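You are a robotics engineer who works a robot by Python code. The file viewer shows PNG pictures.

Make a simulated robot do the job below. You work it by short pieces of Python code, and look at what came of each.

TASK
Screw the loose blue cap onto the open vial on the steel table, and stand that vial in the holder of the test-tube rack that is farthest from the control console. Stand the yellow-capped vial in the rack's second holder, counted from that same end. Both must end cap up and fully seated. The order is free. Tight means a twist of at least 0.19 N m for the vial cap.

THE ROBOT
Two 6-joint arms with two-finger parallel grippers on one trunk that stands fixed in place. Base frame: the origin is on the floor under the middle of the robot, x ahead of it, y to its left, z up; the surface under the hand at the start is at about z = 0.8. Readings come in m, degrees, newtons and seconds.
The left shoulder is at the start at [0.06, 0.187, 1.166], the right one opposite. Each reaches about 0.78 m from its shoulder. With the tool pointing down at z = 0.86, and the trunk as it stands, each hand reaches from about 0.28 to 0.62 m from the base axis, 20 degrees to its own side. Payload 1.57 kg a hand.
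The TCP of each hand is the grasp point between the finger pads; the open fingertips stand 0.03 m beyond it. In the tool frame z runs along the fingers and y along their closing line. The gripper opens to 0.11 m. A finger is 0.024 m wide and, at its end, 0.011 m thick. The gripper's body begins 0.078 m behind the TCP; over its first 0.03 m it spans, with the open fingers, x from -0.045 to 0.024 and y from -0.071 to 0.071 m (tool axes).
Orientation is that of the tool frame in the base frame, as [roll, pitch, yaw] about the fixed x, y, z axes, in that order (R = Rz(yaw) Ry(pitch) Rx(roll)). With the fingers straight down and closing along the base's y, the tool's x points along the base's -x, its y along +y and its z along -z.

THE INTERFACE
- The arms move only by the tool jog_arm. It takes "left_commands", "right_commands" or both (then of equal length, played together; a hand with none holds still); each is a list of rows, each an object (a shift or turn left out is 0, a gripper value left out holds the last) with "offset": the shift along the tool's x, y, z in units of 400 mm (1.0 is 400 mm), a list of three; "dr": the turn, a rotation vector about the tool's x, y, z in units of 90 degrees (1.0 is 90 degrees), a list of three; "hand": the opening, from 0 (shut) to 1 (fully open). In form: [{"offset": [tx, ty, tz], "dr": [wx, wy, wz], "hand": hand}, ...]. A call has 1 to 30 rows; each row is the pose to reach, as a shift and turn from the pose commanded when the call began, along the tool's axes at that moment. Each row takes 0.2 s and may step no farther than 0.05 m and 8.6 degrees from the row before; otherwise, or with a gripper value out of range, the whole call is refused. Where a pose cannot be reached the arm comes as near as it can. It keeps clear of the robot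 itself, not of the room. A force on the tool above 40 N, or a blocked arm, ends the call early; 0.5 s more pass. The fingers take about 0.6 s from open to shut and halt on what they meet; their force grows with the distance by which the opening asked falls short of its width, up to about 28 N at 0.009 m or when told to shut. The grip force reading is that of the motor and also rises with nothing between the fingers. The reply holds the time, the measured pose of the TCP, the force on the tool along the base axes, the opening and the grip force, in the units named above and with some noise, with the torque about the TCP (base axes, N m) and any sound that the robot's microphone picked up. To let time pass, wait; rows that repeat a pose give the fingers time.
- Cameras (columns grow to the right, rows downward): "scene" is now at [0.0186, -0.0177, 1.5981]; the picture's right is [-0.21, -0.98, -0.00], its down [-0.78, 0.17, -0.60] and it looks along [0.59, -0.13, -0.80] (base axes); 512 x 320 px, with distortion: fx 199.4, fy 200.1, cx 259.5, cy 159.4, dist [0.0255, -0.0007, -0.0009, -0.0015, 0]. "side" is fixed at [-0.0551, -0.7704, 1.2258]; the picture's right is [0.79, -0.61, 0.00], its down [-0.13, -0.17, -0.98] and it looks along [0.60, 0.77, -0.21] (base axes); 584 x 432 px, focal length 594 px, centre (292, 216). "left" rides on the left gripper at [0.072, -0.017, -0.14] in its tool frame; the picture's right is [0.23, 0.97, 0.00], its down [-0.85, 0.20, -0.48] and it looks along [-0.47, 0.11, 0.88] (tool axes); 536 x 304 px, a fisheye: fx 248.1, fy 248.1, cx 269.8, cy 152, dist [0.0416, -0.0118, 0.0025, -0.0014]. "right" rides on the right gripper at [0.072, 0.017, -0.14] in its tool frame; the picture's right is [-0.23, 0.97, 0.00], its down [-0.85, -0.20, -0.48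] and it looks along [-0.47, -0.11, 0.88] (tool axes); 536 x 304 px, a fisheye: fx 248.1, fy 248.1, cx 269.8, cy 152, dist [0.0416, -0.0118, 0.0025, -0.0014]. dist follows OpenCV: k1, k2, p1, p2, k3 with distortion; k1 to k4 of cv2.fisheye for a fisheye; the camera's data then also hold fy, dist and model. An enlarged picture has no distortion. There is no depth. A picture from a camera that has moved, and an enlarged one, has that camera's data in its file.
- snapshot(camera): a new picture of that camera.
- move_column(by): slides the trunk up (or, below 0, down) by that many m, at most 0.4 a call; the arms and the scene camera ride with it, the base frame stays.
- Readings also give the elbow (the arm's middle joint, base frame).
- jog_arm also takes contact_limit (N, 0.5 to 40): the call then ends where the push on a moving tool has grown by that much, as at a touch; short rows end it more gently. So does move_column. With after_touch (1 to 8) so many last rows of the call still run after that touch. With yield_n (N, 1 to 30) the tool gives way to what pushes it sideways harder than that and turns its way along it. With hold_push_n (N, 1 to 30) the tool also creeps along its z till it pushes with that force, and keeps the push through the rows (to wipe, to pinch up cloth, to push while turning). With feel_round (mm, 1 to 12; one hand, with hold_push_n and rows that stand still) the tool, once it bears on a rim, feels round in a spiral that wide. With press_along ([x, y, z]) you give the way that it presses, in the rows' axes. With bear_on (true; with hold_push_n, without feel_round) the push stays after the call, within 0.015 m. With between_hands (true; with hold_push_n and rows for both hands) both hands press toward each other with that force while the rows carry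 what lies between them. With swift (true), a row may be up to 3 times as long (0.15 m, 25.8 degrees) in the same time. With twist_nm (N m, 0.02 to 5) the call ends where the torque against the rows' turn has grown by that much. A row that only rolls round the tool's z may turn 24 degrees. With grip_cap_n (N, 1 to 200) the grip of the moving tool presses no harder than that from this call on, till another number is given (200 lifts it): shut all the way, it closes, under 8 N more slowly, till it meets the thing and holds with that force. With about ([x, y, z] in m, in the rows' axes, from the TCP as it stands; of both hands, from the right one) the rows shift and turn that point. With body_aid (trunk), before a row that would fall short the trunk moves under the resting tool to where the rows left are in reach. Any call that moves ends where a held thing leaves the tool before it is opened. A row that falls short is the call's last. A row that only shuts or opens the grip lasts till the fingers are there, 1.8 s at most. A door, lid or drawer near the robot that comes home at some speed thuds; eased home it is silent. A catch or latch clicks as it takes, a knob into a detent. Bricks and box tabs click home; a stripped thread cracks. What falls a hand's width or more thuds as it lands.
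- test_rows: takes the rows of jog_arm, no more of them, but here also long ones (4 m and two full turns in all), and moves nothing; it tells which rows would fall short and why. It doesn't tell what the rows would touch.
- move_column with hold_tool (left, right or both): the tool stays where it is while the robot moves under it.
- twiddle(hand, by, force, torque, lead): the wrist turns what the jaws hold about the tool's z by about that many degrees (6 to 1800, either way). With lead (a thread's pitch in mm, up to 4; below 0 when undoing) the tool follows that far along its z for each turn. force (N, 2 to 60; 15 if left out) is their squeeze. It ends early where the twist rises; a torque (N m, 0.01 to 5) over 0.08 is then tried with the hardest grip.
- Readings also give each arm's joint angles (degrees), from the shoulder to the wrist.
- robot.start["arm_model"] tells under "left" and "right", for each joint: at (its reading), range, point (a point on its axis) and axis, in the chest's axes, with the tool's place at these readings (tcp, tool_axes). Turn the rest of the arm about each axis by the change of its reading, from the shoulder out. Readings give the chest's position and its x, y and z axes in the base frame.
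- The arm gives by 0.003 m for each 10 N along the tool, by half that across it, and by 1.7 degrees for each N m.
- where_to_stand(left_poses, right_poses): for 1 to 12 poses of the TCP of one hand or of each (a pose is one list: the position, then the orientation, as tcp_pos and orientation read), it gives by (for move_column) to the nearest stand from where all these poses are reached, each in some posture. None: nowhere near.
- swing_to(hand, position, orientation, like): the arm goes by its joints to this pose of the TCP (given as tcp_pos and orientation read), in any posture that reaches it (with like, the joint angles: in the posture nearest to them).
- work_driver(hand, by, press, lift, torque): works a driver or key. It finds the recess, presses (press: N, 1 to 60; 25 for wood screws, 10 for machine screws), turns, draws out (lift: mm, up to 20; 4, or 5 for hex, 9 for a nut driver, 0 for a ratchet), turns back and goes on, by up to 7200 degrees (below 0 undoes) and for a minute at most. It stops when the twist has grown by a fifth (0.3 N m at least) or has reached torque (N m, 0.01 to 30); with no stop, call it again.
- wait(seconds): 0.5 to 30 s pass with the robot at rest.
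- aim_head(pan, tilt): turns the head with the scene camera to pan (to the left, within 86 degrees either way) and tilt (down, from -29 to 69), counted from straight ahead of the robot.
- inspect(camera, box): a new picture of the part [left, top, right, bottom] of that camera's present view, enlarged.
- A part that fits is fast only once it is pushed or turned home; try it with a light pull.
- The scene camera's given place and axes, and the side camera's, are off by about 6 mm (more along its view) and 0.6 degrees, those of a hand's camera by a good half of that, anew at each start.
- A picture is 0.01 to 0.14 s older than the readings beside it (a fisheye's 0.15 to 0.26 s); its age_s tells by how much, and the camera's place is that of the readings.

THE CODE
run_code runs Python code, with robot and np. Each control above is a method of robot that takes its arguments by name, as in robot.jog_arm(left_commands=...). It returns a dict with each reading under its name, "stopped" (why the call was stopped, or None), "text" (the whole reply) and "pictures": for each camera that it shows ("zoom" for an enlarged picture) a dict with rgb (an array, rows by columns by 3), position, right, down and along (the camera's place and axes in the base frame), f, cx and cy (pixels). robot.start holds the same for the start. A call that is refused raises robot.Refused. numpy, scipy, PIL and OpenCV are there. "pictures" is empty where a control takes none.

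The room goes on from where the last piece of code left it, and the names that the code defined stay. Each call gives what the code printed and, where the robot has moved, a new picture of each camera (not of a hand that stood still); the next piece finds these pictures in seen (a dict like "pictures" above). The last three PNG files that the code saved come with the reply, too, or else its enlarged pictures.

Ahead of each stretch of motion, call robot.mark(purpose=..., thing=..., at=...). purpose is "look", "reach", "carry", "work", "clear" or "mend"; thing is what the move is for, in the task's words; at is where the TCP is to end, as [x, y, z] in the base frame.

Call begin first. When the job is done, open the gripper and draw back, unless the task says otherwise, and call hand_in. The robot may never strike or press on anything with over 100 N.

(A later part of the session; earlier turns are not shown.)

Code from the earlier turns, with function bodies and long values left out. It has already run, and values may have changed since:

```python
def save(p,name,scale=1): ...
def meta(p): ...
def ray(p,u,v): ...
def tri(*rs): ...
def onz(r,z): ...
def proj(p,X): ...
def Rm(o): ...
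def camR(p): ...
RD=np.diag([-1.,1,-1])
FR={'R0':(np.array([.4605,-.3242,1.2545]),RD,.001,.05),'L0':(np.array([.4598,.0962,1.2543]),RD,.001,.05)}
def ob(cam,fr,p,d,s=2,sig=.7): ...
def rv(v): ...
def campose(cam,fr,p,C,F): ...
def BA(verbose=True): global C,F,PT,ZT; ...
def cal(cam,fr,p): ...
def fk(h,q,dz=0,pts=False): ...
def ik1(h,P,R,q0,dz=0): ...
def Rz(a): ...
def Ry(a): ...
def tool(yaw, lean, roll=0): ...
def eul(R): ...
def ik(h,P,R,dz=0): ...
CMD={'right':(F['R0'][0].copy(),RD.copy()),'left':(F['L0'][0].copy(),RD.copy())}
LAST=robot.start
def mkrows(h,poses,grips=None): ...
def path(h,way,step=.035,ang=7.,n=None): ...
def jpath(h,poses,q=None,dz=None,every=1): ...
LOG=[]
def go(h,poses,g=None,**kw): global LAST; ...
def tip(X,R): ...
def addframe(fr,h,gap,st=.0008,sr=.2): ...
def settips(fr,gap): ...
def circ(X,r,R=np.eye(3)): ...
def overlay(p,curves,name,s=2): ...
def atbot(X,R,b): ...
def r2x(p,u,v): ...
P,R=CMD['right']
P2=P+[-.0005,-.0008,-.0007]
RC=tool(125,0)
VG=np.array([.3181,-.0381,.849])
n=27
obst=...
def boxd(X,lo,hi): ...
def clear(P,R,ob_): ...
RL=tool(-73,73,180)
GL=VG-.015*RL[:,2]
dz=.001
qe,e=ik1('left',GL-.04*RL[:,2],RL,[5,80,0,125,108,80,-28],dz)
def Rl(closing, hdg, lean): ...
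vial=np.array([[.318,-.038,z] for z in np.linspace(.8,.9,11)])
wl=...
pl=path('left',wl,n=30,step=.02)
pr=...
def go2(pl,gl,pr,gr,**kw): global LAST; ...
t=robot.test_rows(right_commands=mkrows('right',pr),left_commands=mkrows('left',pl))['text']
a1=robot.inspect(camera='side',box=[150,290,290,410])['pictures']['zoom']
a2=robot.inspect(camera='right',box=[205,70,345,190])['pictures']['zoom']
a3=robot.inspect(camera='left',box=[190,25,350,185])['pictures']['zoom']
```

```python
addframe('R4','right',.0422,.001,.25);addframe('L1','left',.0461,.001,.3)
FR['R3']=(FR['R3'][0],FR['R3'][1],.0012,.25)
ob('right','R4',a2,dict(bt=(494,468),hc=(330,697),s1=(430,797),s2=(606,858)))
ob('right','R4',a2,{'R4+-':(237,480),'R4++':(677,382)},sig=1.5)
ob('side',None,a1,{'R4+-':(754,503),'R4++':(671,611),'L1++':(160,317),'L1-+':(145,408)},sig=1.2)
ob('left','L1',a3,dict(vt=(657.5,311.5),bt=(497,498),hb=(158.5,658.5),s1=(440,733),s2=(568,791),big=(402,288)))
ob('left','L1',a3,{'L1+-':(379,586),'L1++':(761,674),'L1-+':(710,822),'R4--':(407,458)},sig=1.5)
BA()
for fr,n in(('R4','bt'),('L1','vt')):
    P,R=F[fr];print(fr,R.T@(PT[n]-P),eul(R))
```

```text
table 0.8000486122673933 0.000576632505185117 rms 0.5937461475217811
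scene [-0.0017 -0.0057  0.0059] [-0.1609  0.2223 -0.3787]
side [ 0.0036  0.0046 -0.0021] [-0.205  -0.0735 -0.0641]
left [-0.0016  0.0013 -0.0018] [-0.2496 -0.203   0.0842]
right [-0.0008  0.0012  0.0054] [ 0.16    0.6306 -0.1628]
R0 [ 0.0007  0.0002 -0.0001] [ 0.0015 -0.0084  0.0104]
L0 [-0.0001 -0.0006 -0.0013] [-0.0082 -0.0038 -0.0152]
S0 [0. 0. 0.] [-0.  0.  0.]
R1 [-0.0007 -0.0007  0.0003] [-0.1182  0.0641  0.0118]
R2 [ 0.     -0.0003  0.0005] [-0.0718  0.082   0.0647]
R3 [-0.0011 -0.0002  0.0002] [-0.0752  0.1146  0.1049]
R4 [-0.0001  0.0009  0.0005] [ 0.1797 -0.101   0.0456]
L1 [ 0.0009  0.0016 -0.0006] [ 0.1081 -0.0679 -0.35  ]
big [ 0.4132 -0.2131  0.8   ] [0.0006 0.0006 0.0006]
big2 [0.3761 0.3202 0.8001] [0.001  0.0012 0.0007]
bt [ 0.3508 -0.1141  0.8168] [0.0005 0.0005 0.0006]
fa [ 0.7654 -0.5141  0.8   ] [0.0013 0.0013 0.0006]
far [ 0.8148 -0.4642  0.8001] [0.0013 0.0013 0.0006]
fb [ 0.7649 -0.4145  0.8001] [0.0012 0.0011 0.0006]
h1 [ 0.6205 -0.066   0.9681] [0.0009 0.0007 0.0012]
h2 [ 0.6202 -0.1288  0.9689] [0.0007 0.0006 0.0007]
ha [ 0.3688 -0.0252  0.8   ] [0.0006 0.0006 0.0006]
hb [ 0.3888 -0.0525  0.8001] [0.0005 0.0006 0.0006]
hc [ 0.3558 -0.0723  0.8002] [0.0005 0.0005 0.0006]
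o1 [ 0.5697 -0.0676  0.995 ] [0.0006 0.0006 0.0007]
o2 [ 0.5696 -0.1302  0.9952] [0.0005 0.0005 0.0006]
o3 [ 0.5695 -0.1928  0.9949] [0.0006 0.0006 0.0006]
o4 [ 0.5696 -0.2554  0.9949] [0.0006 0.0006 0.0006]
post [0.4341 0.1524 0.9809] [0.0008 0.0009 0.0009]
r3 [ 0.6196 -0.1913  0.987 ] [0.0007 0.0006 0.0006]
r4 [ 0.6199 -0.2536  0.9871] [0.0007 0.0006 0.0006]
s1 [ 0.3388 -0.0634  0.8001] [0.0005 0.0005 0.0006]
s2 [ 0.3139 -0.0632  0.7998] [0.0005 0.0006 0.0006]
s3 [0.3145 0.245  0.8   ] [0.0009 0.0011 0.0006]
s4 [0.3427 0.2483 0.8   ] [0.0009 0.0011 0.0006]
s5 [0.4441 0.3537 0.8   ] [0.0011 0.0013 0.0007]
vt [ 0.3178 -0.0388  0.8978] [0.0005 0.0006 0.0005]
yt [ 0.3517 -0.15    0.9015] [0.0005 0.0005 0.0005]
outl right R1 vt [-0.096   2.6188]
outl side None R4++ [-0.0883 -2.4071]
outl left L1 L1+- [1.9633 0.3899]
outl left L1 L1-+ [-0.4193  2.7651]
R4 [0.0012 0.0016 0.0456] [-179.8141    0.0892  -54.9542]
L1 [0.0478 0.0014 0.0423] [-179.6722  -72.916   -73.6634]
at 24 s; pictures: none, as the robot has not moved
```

```python
eL=F['L1'][0]-FR['L1'][0];eR=F['R4'][0]-FR['R4'][0]
VG=np.array([*PT['vt'][:2],.849]);GL=VG-.013*RL[:,2]-eL
GC=np.array([*PT['bt'][:2],.833])-eR
pl=path('left',[(GL,RL)],n=5);pr=path('right',[(GC,RC)],n=5)
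r=go2(pl+[pl[-1]]*3,[.42,.42,.36,.28,.21,.15,0,0],pr+[pr[-1]]*3,[.38,.38,.34,.29,.25,.19,0,0])
a1=robot.inspect(camera='side',box=[150,290,290,410])['pictures']['zoom']
a2=robot.inspect(camera='right',box=[215,90,315,180])['pictures']['zoom']
a3=robot.inspect(camera='left',box=[190,50,350,210])['pictures']['zoom']
save(a1,'a.png',2);save(a2,'b.png',2);save(a3,'c.png',2)
```

```text
time: 26.4
left_tcp_pos: [0.3141, -0.0262, 0.8532]
left_orientation: [179.2, -73.0, -72.4]
left_ft_force: [0.4, -0.5, 1.9]
left_mean force: [-0.27, 0.21, 0.35]
left_wrist_torque: [-0.01, 0.02, 0.0]
left_finger_gap: 0.015
left_gripper_force: 27.9
left_joint angles: [2.9, 85.0, 0.0, 126.2, 110.5, 82.4, -30.3]
left_elbow: [0.3484, 0.2011, 1.1562]
right_tcp_pos: [0.3495, -0.1145, 0.8338]
right_orientation: [179.9, 0.1, -55.0]
right_ft_force: [0.7, 0.2, 0.3]
right_mean force: [-0.12, 0.19, 0.1]
right_wrist_torque: [-0.02, 0.04, -0.01]
right_finger_gap: 0.0191
right_gripper_force: 28.0
right_joint angles: [-14.0, 50.0, 0.0, 124.4, 0.3, 5.8, -111.2]
right_elbow: [0.2933, -0.1301, 1.3242]
left joints allow a turn about the tool's z of: [140.0, -200.0]
right joints allow a turn about the tool's z of: [290.0, -60.0]
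trunk travel left (down, up): [-0.694, 0.296]
chest position: [0.0005, -0.0, 1.1663]
chest axes: [[1.0, 0.0, -0.0013], [0.0, 1.0, -0.0002], [0.0013, 0.0002, 1.0]]
head pan, tilt: [-12.4, 52.8] stopped None
left [ 0.3133 -0.0285  0.8534] [180. -73. -73.] [ 0.0008  0.0023 -0.0002]
right [ 0.3509 -0.115   0.8325] [180.   0. -55.] [-0.0014  0.0005  0.0013]
at 26 s; pictures: scene, right, left, side, a.png, b.png, c.png
```

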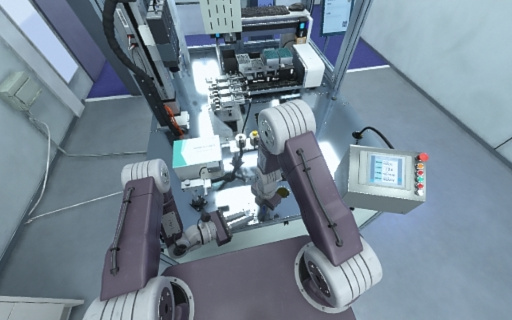

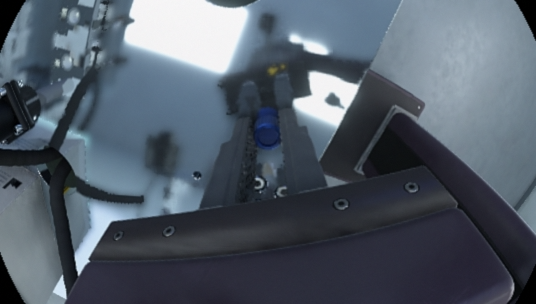

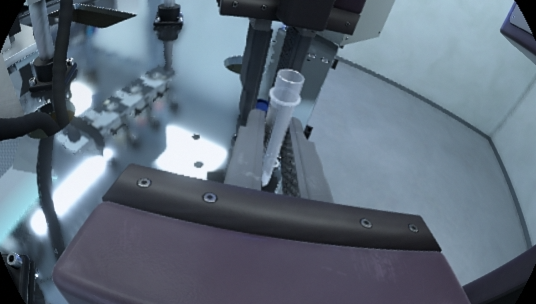

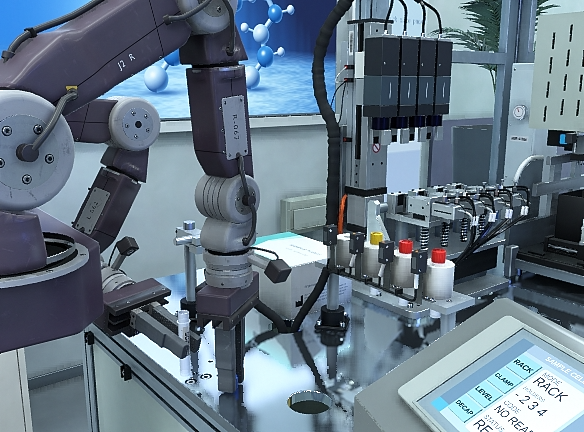

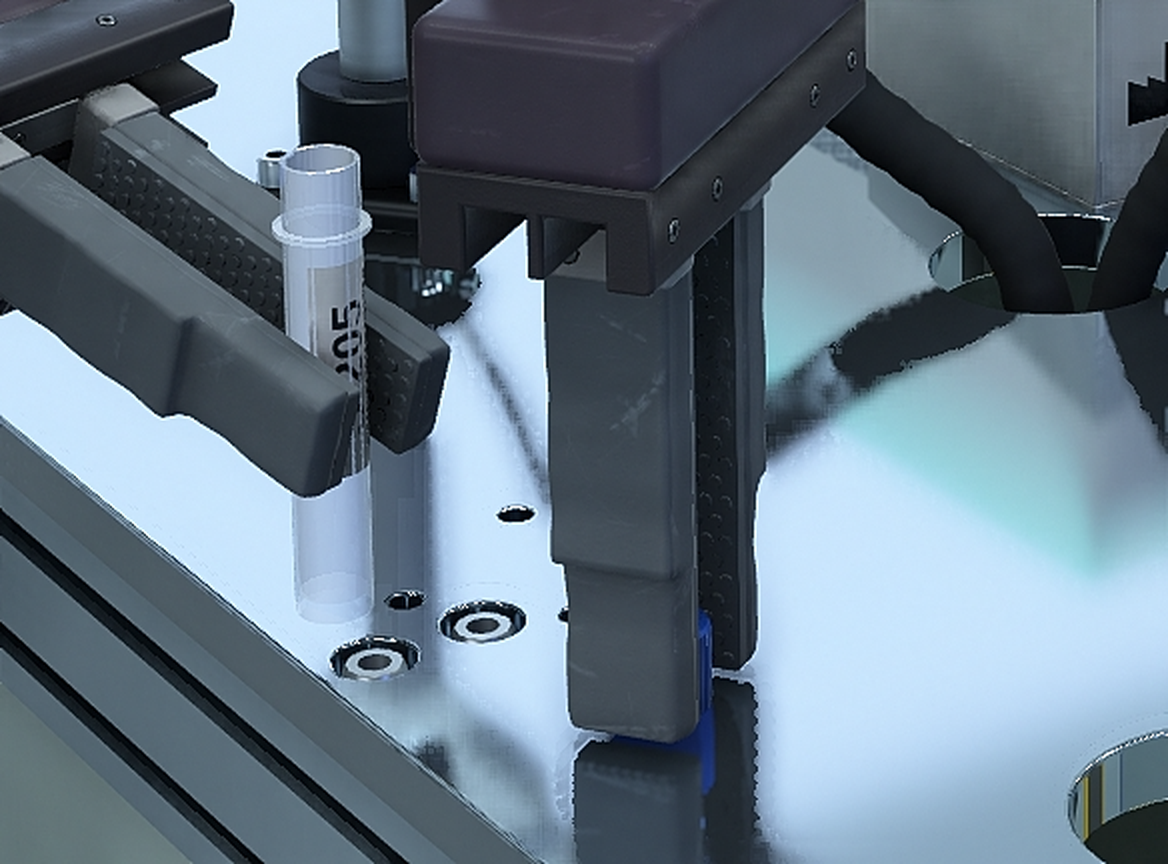

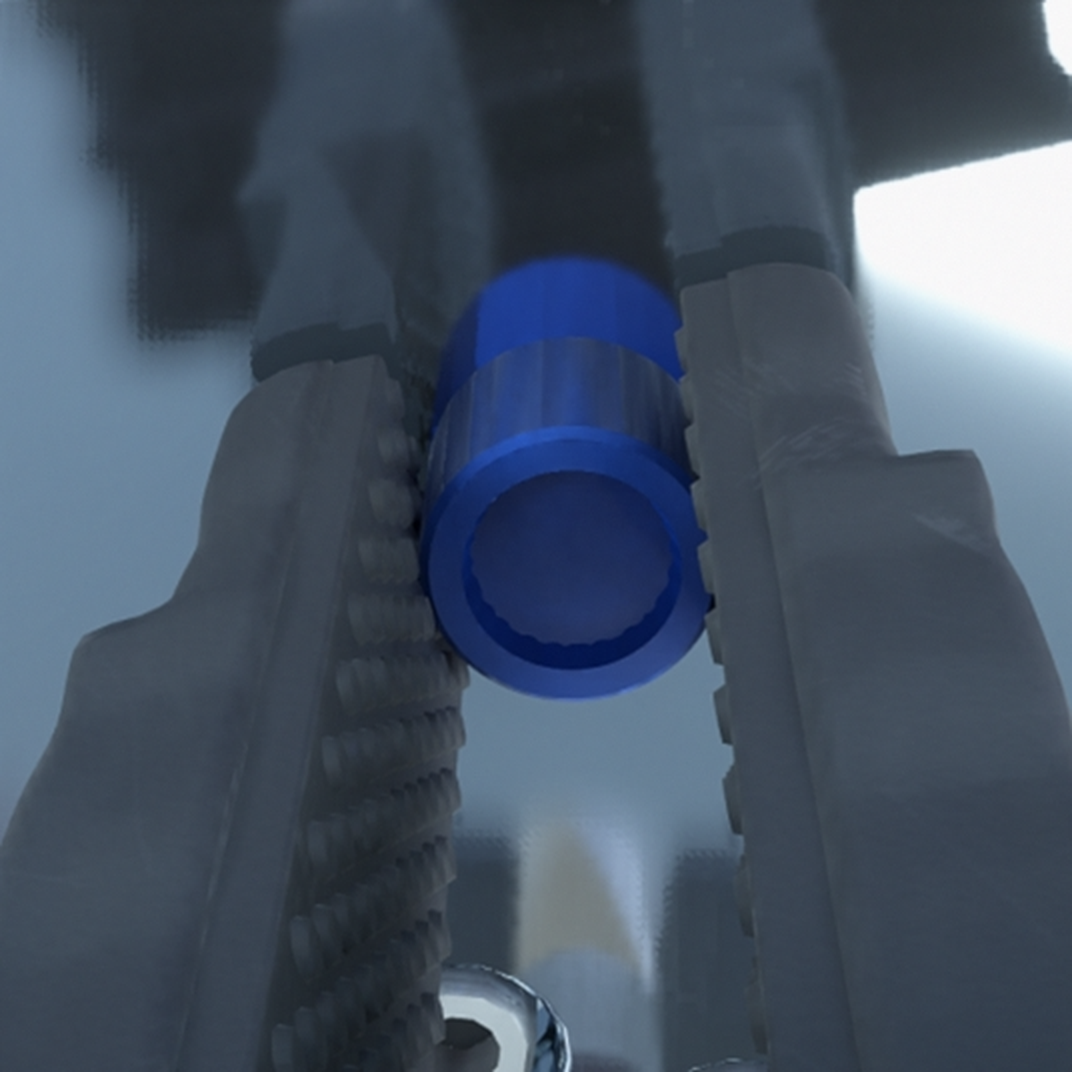

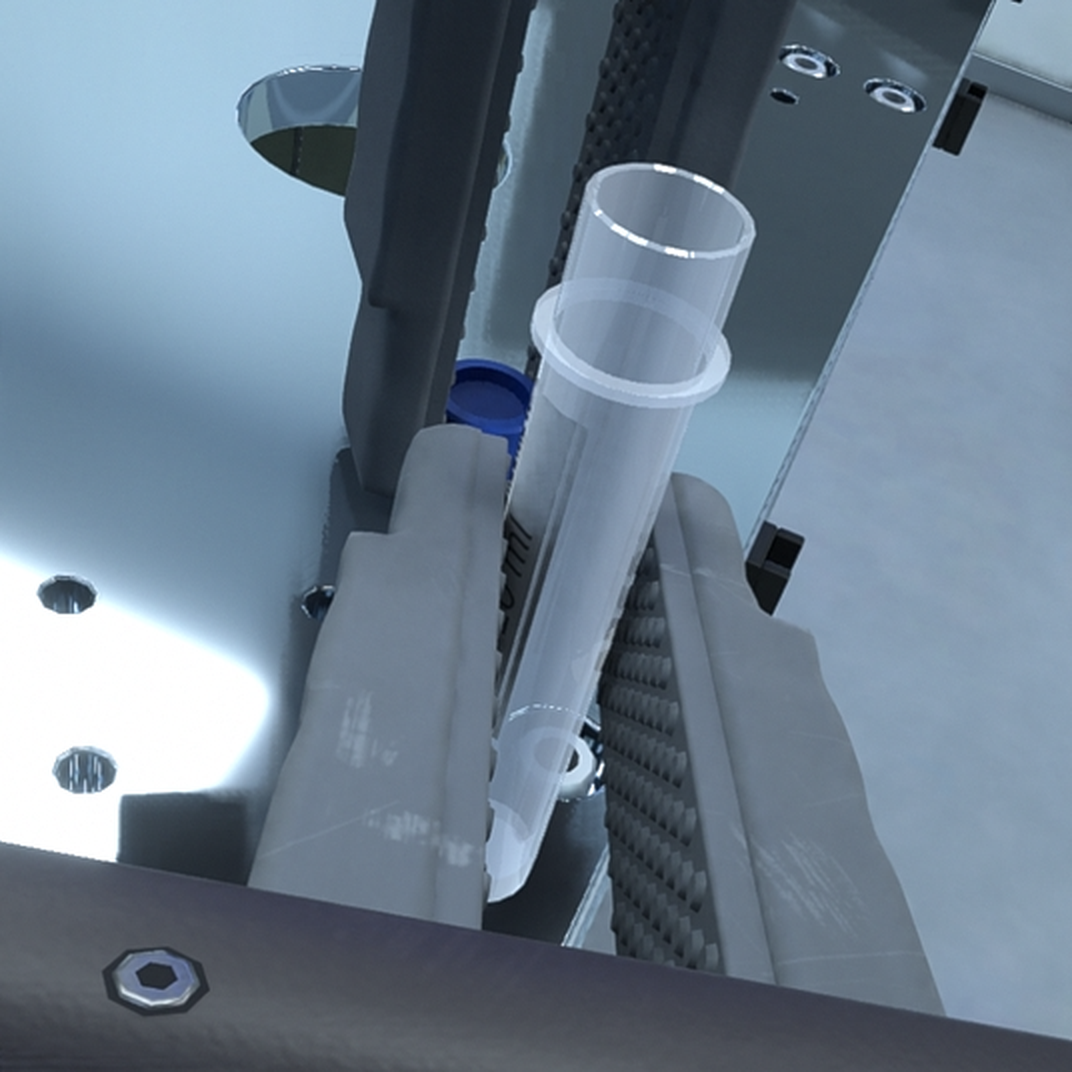

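```python
addframe('R5','right',.0191,.001,.25);addframe('L2','left',.015,.0015,.35)
ob('left','L2',a3,dict(vt2=(670,211),hb=(66,594),ha=(84,769),s2=(555,752)))
ob('left','L2',a3,{'L2+-':(506,438)},sig=1.5)
ob('side',None,a1,{'vt2':(321,159),'L2+-':(428,360),'L2--':(400,454)},sig=1.)
F['R5']=FR['R5'][:2]
o,d=r2x(cal('right','R5',a2),572,570);P,R=F['R5'];o=R.T@(o-P);d=R.T@d
print('cap in tool',[o+d*(z-o[2])/d[2] for z in(.0155,.0162,.017)])
RV=tool(190,0)
T=np.array([.3188,-.0385,.898+.004+.003])-eR
robot.mark(purpose='carry',thing='loose blue cap',at=[T[0],T[1],.92])
pp=path('right',[tip([.351,-.114,.86],tool(135,0)),tip([.342,-.09,.908],tool(160,0)),tip([.322,-.046,.915],tool(186,0)),tip(T,RV)],step=.02)
jpath('right',pp,every=3)
t=robot.test_rows(right_commands=mkrows('right',pp))['text'];print(t);assert 'every row' in t
r=go('right',pp)
a1=robot.inspect(camera='side',box=[135,275,235,385])['pictures']['zoom']
a2=robot.inspect(camera='right',box=[205,60,335,190])['pictures']['zoom']
a3=robot.inspect(camera='left',box=[225,10,355,140])['pictures']['zoom']
save(a1,'a.png',2);save(a2,'b.png',2);save(a3,'c.png',2)
```

```text
cap in tool [array([-0.0004,  0.    ,  0.0155]), array([-0.0008, -0.0001,  0.0162]), array([-0.0011, -0.0001,  0.017 ])]
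0 [ 0.351 -0.115  0.84 ] [ -14.   49.    0.  124.   -0.    7. -112.] 0.0
3 [ 0.351 -0.114  0.891] [ -14.   39.    0.  127.   -0.   15. -121.] 0.0
6 [ 0.344 -0.095  0.935] [ -18.   30.    0.  128.   -0.   22. -138.] 0.0
9 [ 0.33  -0.062  0.944] [ -25.   28.    0.  128.   -0.   24. -152.] 0.0
12 [ 0.319 -0.039  0.935] [ -30.   30.    0.  128.   -0.   22. -160.] 0.0
every row is in reach
time: 29.5
left_tcp_pos: [0.3143, -0.026, 0.8532]
left_orientation: [179.2, -73.0, -72.4]
left_ft_force: [0.7, -1.4, 2.7]
left_wrist_torque: [-0.05, -0.03, 0.01]
left_finger_gap: 0.015
left_gripper_force: 28.0
left_joint angles: [3.0, 85.0, 0.0, 126.1, 110.5, 82.4, -30.3]
left_elbow: [0.3484, 0.2011, 1.1562]
right_tcp_pos: [0.3183, -0.0386, 0.935]
right_orientation: [-179.9, 0.1, 10.0]
right_ft_force: [0.2, -0.2, 0.1]
right_wrist_torque: [0.0, -0.05, 0.01]
right_finger_gap: 0.0191
right_gripper_force: 27.6
right_joint angles: [-29.9, 29.4, 0.0, 127.9, 0.2, 22.6, -160.3]
right_elbow: [0.2077, -0.1008, 1.3958]
right joints allow a turn about the tool's z of: [330.0, -10.0]
trunk travel left (down, up): [-0.694, 0.296]
chest position: [0.0002, 0.0001, 1.1663]
chest axes: [[1.0, 0.0, -0.001], [0.0, 1.0, -0.0003], [0.001, 0.0003, 1.0]]
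head pan, tilt: [-12.4, 52.8]
stopped None cmd [ 0.3189 -0.0394  0.9345] [180.   0.  10.] err [-0.0006  0.0008  0.0005]
at 29 s; pictures: scene, right, side, a.png, b.png, c.png
```

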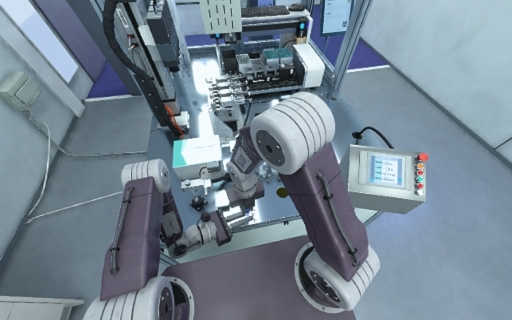

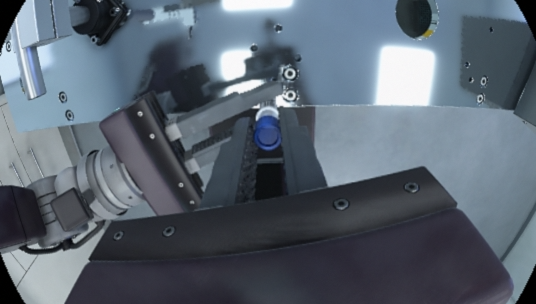

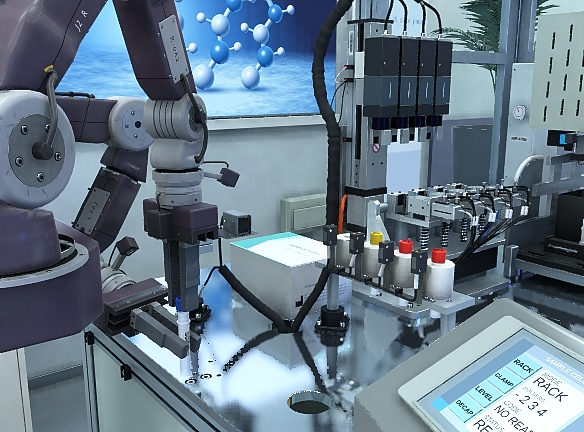

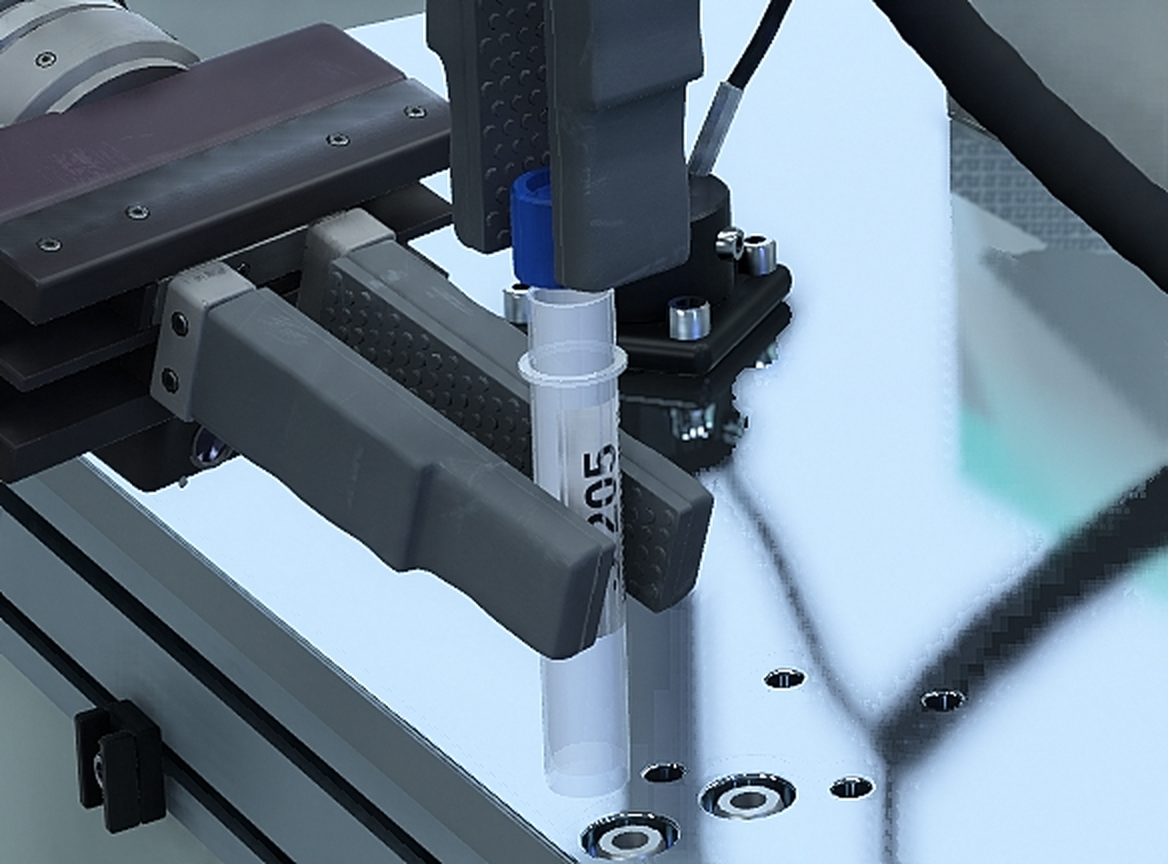

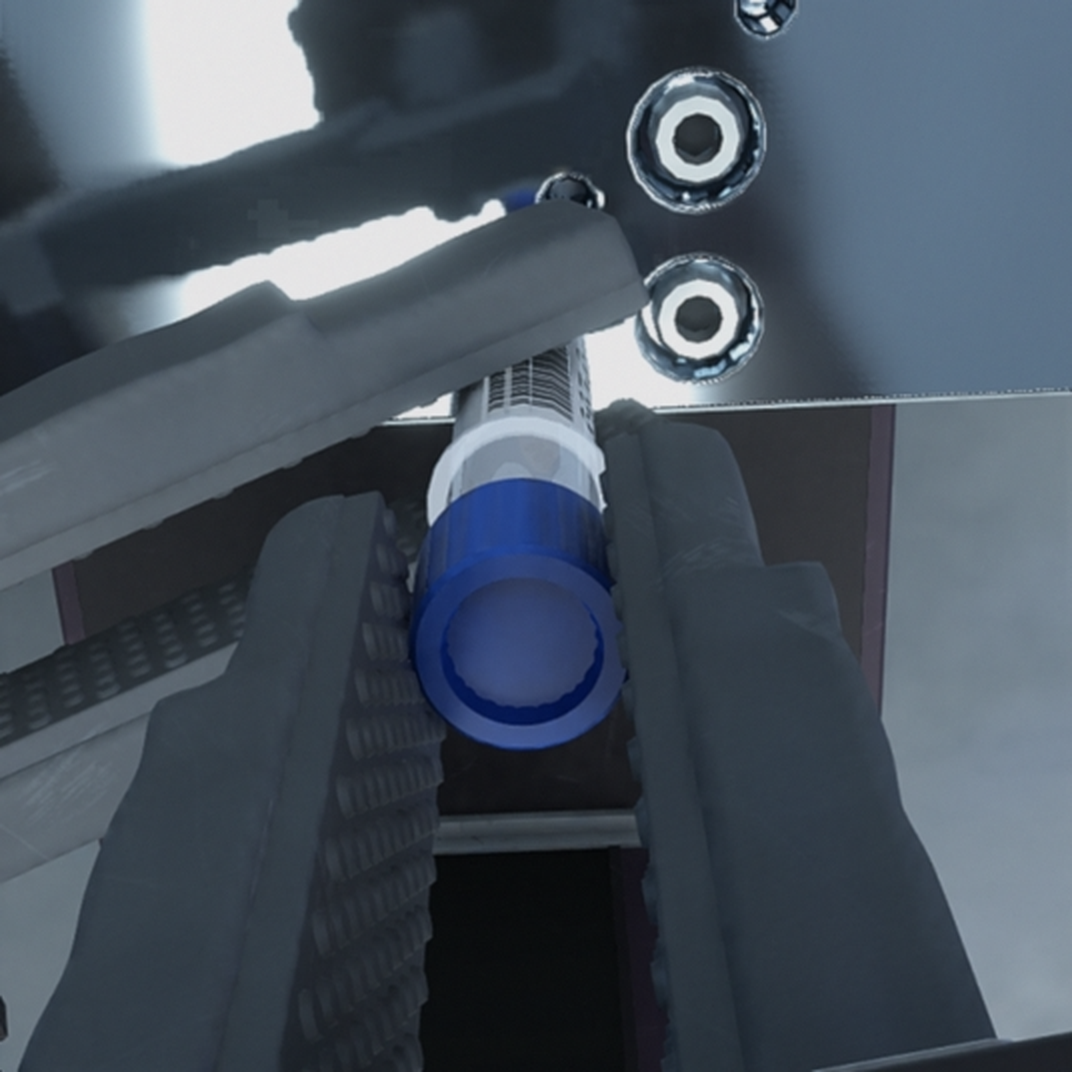

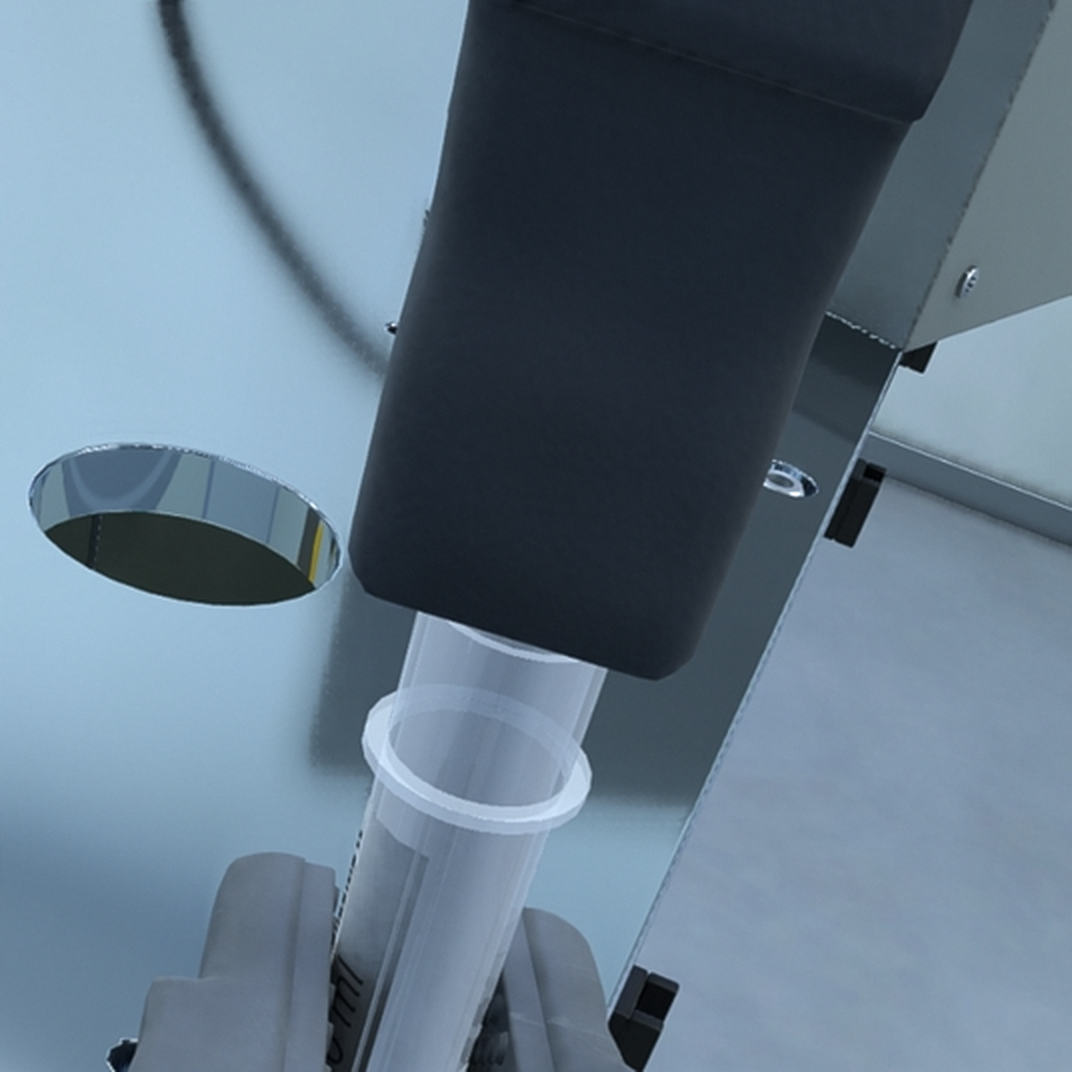

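```python
addframe('R6','right',.0191,.001,.25)
ob('right','R6',a2,dict(s1=(696,141),s2=(699,319),ct=(522,650),col=(519,497)))
ob('side',None,a1,dict(col=(573,362),ct=(566,186)))
ob('side',None,a1,{'R6-+':(555,283),'R6--':(484,253)},sig=1.2)
ob('left','L2',a3,dict(col=(478,751)))
BA(False)
print(PT['ct'],PT['vt2'],PT['col'],F['R6'][0],F['R6'][0]-FR['R6'][0],eul(F['R6'][1]))
cs=[circ(PT['ct'],.009),circ(PT['ct']-[0,0,.0168],.01),circ(PT['vt2'],.008),circ(PT['col'],.01)]
overlay(cal('side',None,a1),cs,'a.png');overlay(cal('right','R6',a2),cs,'b.png')
```

```text
[ 0.318  -0.0395  0.9188] [ 0.3192 -0.0386  0.8976] [ 0.319  -0.039   0.8839] [ 0.3188 -0.0395  0.9357] [-0.0001 -0.      0.0012] [-179.6803   -0.269    10.0348]
at 29 s; pictures: a.png, b.png
```

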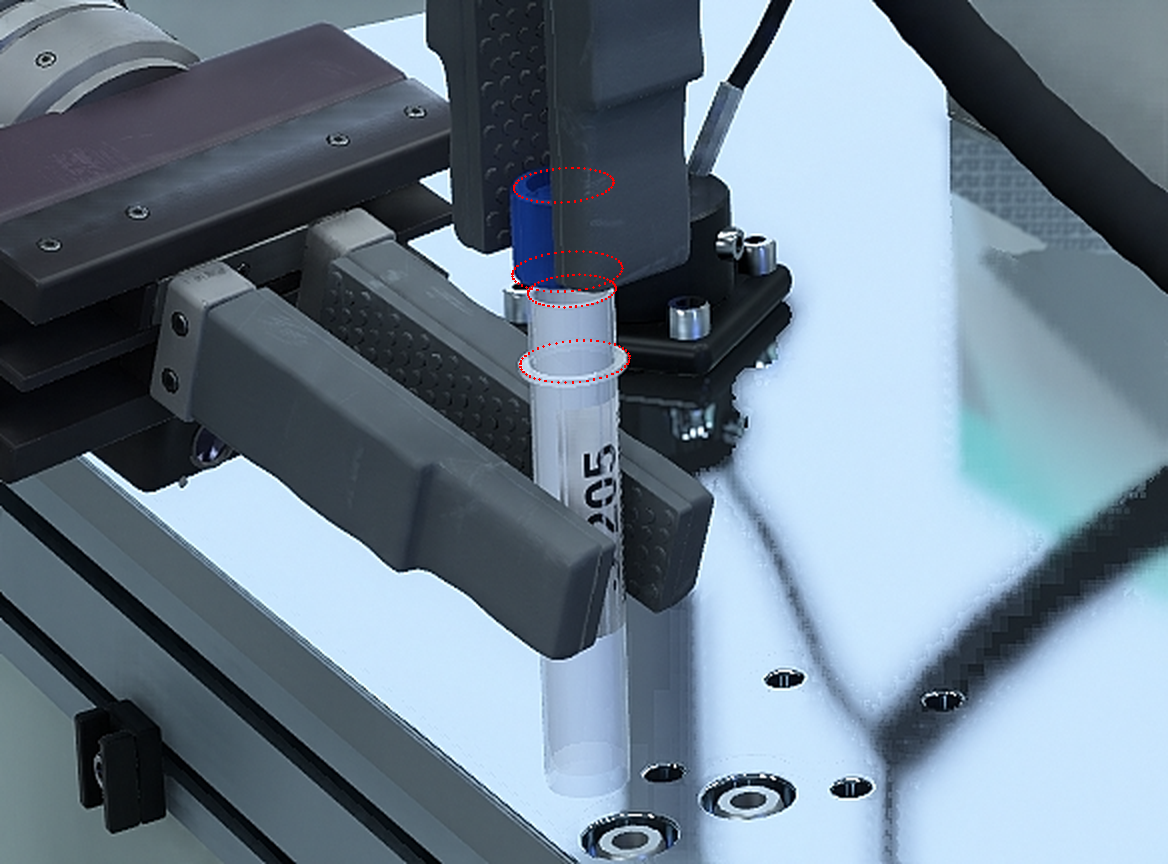

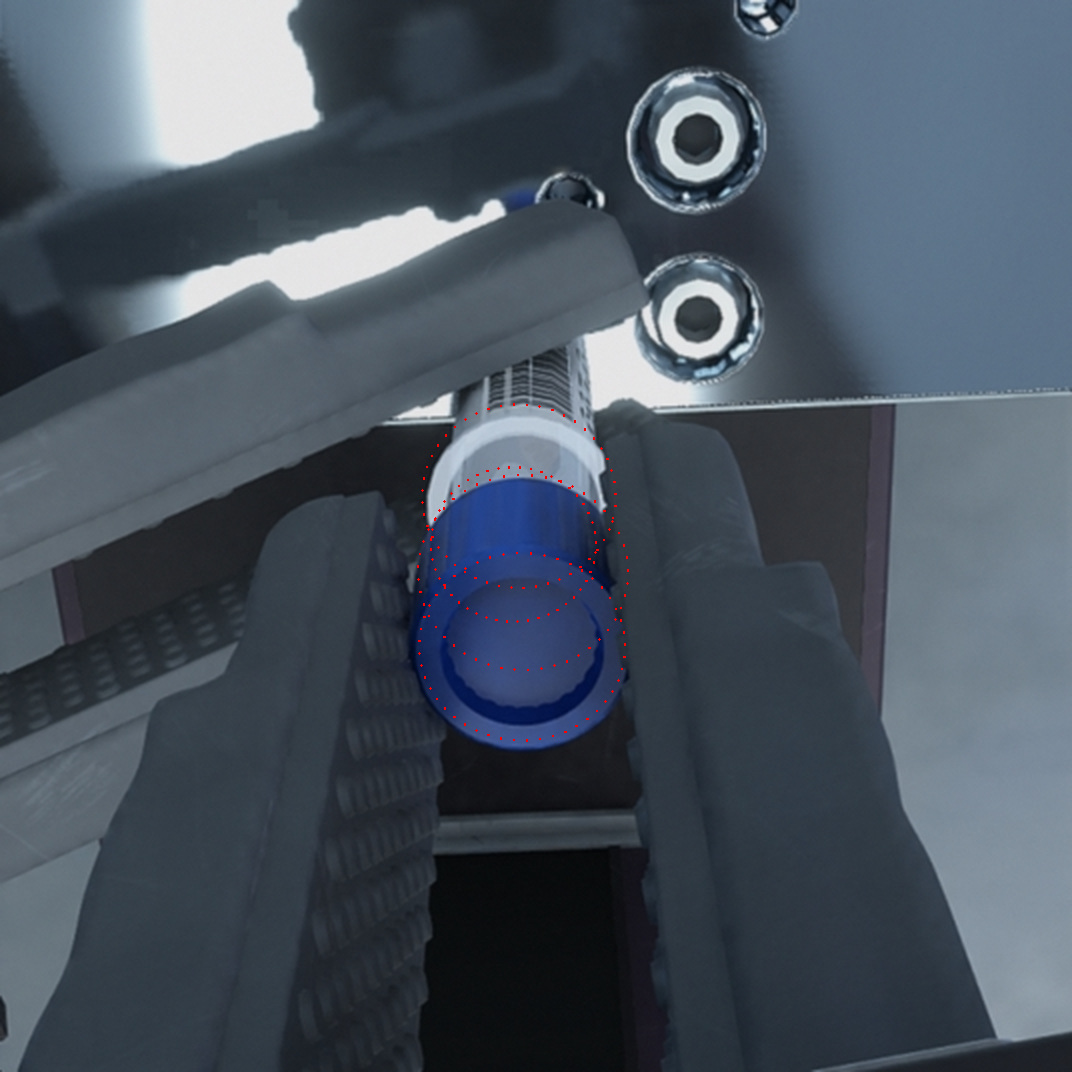

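```python
P,R=CMD['right']
pp=[(P+[.0008,.0004,-d],R) for d in(.001,.003,.005,.007,.009,.011,.012,.013,.014,.015,.016,.017)]
r=go('right',pp,contact_limit=3)
a1=robot.inspect(camera='side',box=[140,285,230,360])['pictures']['zoom']
a2=robot.inspect(camera='right',box=[205,60,335,190])['pictures']['zoom']
overlay(cal('side',None,a1),[circ([.319,-.039,.9015],.009)],'a.png');save(a2,'b.png',2)
```

```text
time: 32.0
left_tcp_pos: [0.3143, -0.0259, 0.8536]
left_orientation: [179.2, -72.9, -72.3]
left_ft_force: [0.2, 0.9, -1.0]
left_wrist_torque: [0.0, 0.02, -0.01]
left_finger_gap: 0.015
left_gripper_force: 28.3
left_joint angles: [2.9, 84.9, 0.0, 126.3, 110.6, 82.4, -30.3]
left_elbow: [0.3473, 0.2022, 1.1585]
right_tcp_pos: [0.3191, -0.0386, 0.9218]
right_orientation: [179.8, 0.3, 10.1]
right_ft_force: [-0.9, -1.3, -0.8]
right_wrist_torque: [-0.03, 0.09, -0.02]
right_finger_gap: 0.0191
right_gripper_force: 27.2
right_joint angles: [-30.0, 32.2, 0.0, 127.6, 0.0, 20.4, -159.9]
right_elbow: [0.2182, -0.0987, 1.3866]
right joints allow a turn about the tool's z of: [330.0, -10.0]
trunk travel left (down, up): [-0.694, 0.296]
chest position: [0.0003, 0.0002, 1.1662]
chest axes: [[1.0, 0.0, -0.0012], [0.0, 1.0, -0.0004], [0.0012, 0.0004, 1.0]]
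head pan, tilt: [-12.4, 52.8]
stopped in row 10 (right hand): the force on the tool changed by as much as was asked; the commanded pose now lies on the row's line, as far along as the tool got
stopped stopped in row 10 (right hand): the force on the tool changed by as much as was asked; the commanded pose now lies on the row's line, as far along as the tool got cmd [ 0.3197 -0.039   0.9175] [180.   0.  10.] err [-0.0006  0.0004  0.0043]
at 32 s; pictures: scene, right, side, a.png, b.png
```

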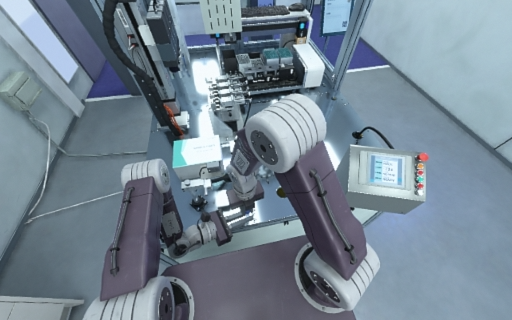

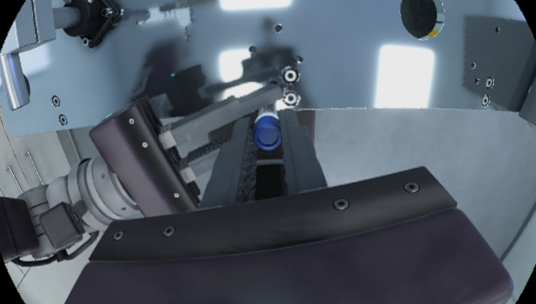

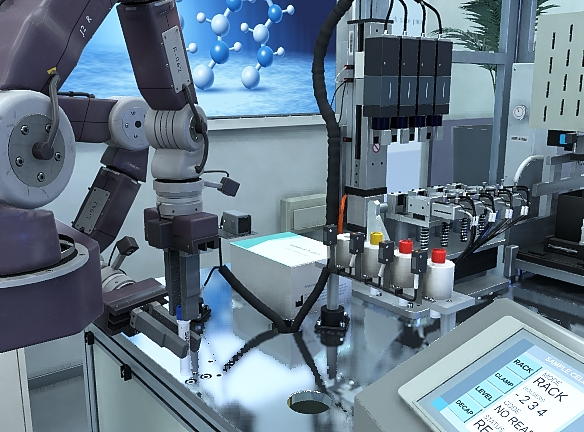

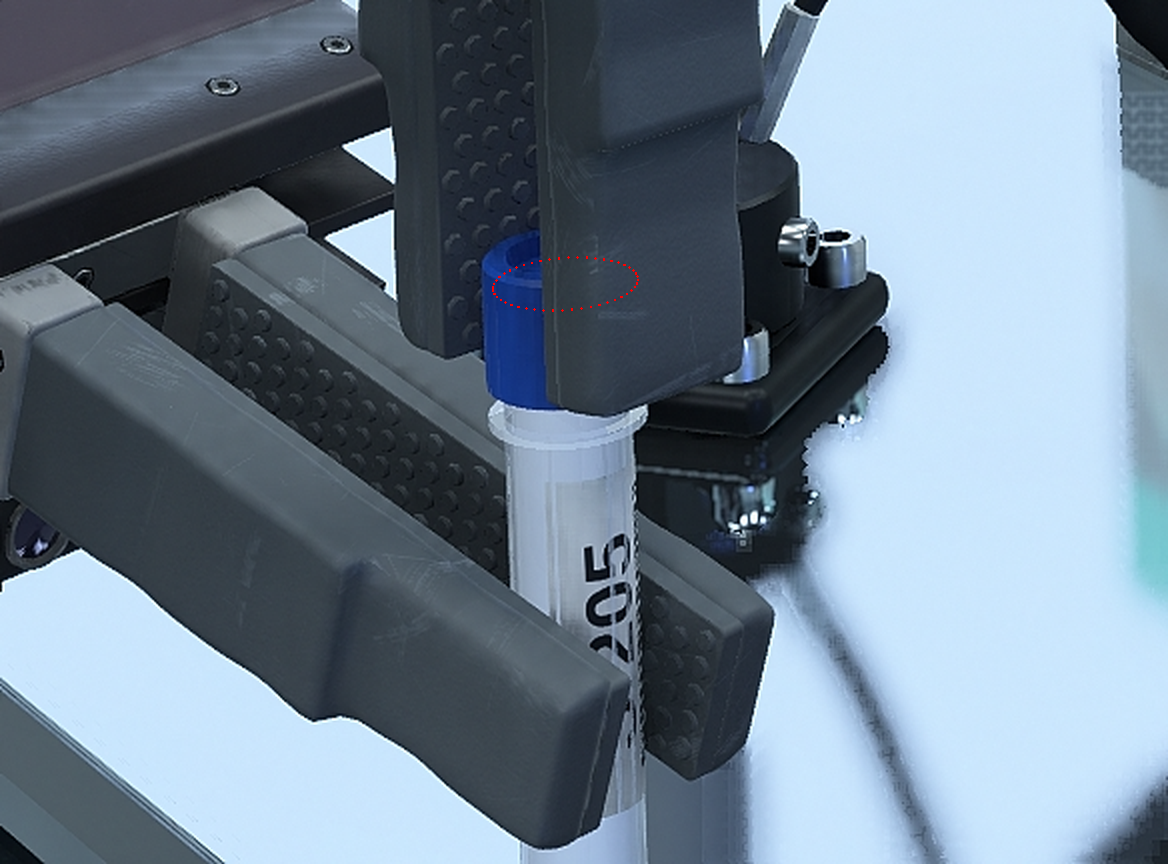

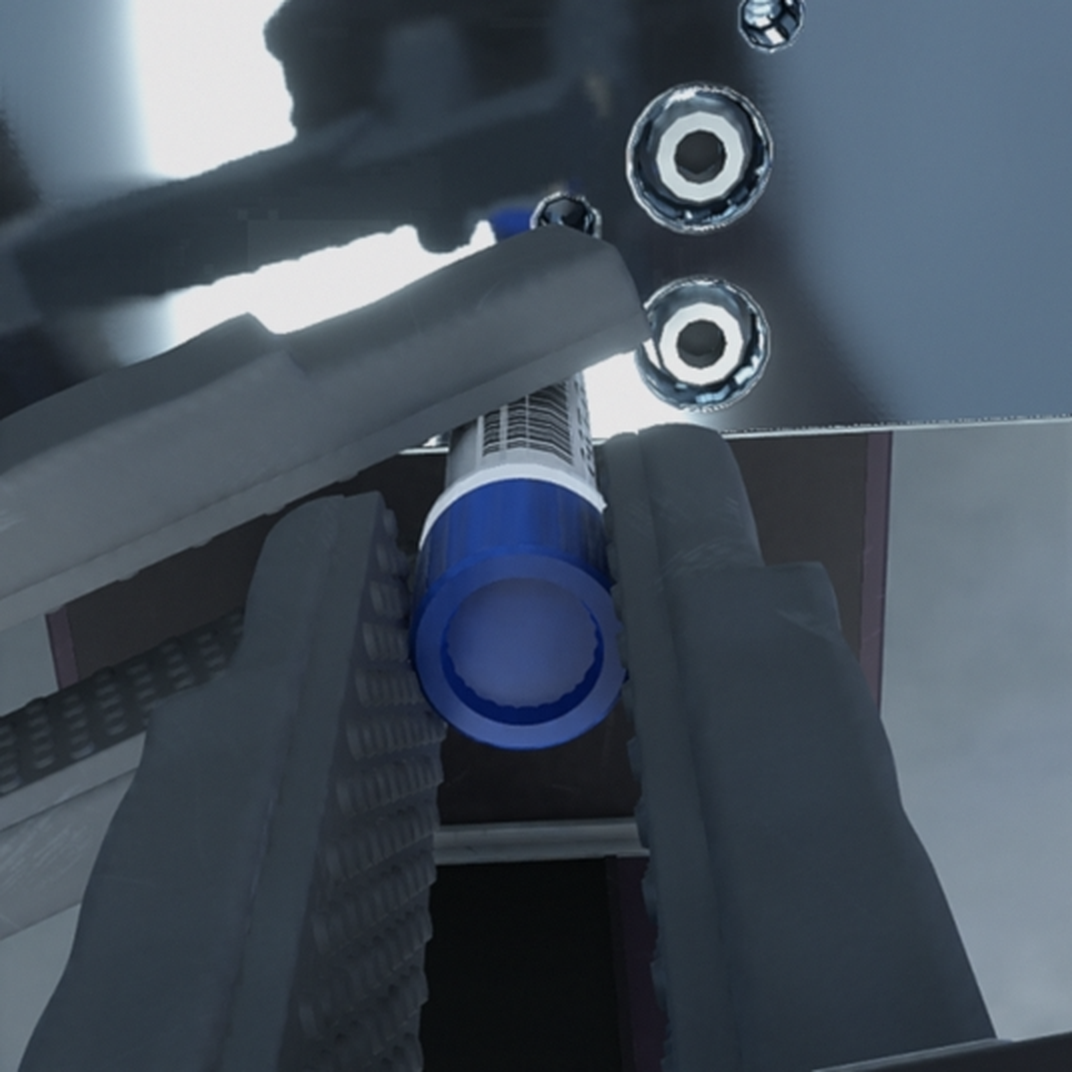

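```python
CMD['right']=(np.array([.3197,-.039,.9212]),RV.copy())
def turnrows(angs): return [{'dr':[0,0,float(a/90)]} for a in angs]
t=robot.test_rows(right_commands=turnrows(np.arange(1,21)*16.2))['text'];print(t);assert 'every row' in t
robot.mark(purpose='work',thing='blue cap on the open vial',at=[.319,-.039,.918])
r=robot.jog_arm(right_commands=turnrows([2,8]+list(np.linspace(20,240,15))),hold_push_n=4,twist_nm=.15,about=[-.0005,0,0]);LAST=r
print(r['text'])
a1=robot.inspect(camera='side',box=[140,285,230,360])['pictures']['zoom']
a2=robot.inspect(camera='right',box=[205,60,335,190])['pictures']['zoom']
a3=robot.inspect(camera='left',box=[225,30,355,160])['pictures']['zoom']
overlay(cal('side',None,a1),[circ([.319,-.039,.9015],.009)],'a.png');save(a2,'b.png',2);save(a3,'c.png',2)
```

```text
every row is in reach
time: 36.0
left_tcp_pos: [0.3146, -0.0251, 0.8517]
left_orientation: [178.6, -72.8, -71.6]
left_ft_force: [3.7, 0.7, -0.4]
left_wrist_torque: [-0.05, 0.09, 0.04]
left_finger_gap: 0.015
left_gripper_force: 27.9
left_joint angles: [2.8, 84.9, 0.0, 126.2, 110.7, 82.4, -30.0]
left_elbow: [0.3473, 0.2022, 1.1585]
right_tcp_pos: [0.3178, -0.0382, 0.9187]
right_orientation: [-179.6, 0.0, 130.1]
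right_ft_force: [-2.5, -1.6, 2.1]
right_wrist_torque: [-0.05, 0.1, -0.01]
right_finger_gap: 0.0191
right_gripper_force: 27.8
right_joint angles: [-30.2, 32.7, 0.0, 127.6, -0.1, 20.1, 80.1]
right_elbow: [0.2165, -0.0944, 1.3868]
right joints allow a turn about the tool's z of: [90.0, -250.0]
trunk travel left (down, up): [-0.694, 0.296]
chest position: [0.0002, 0.0003, 1.1662]
chest axes: [[1.0, 0.0, -0.0011], [0.0, 1.0, -0.0004], [0.0011, 0.0004, 1.0]]
head pan, tilt: [-12.4, 52.8]
at 36 s; pictures: scene, right, side, a.png, b.png, c.png
```

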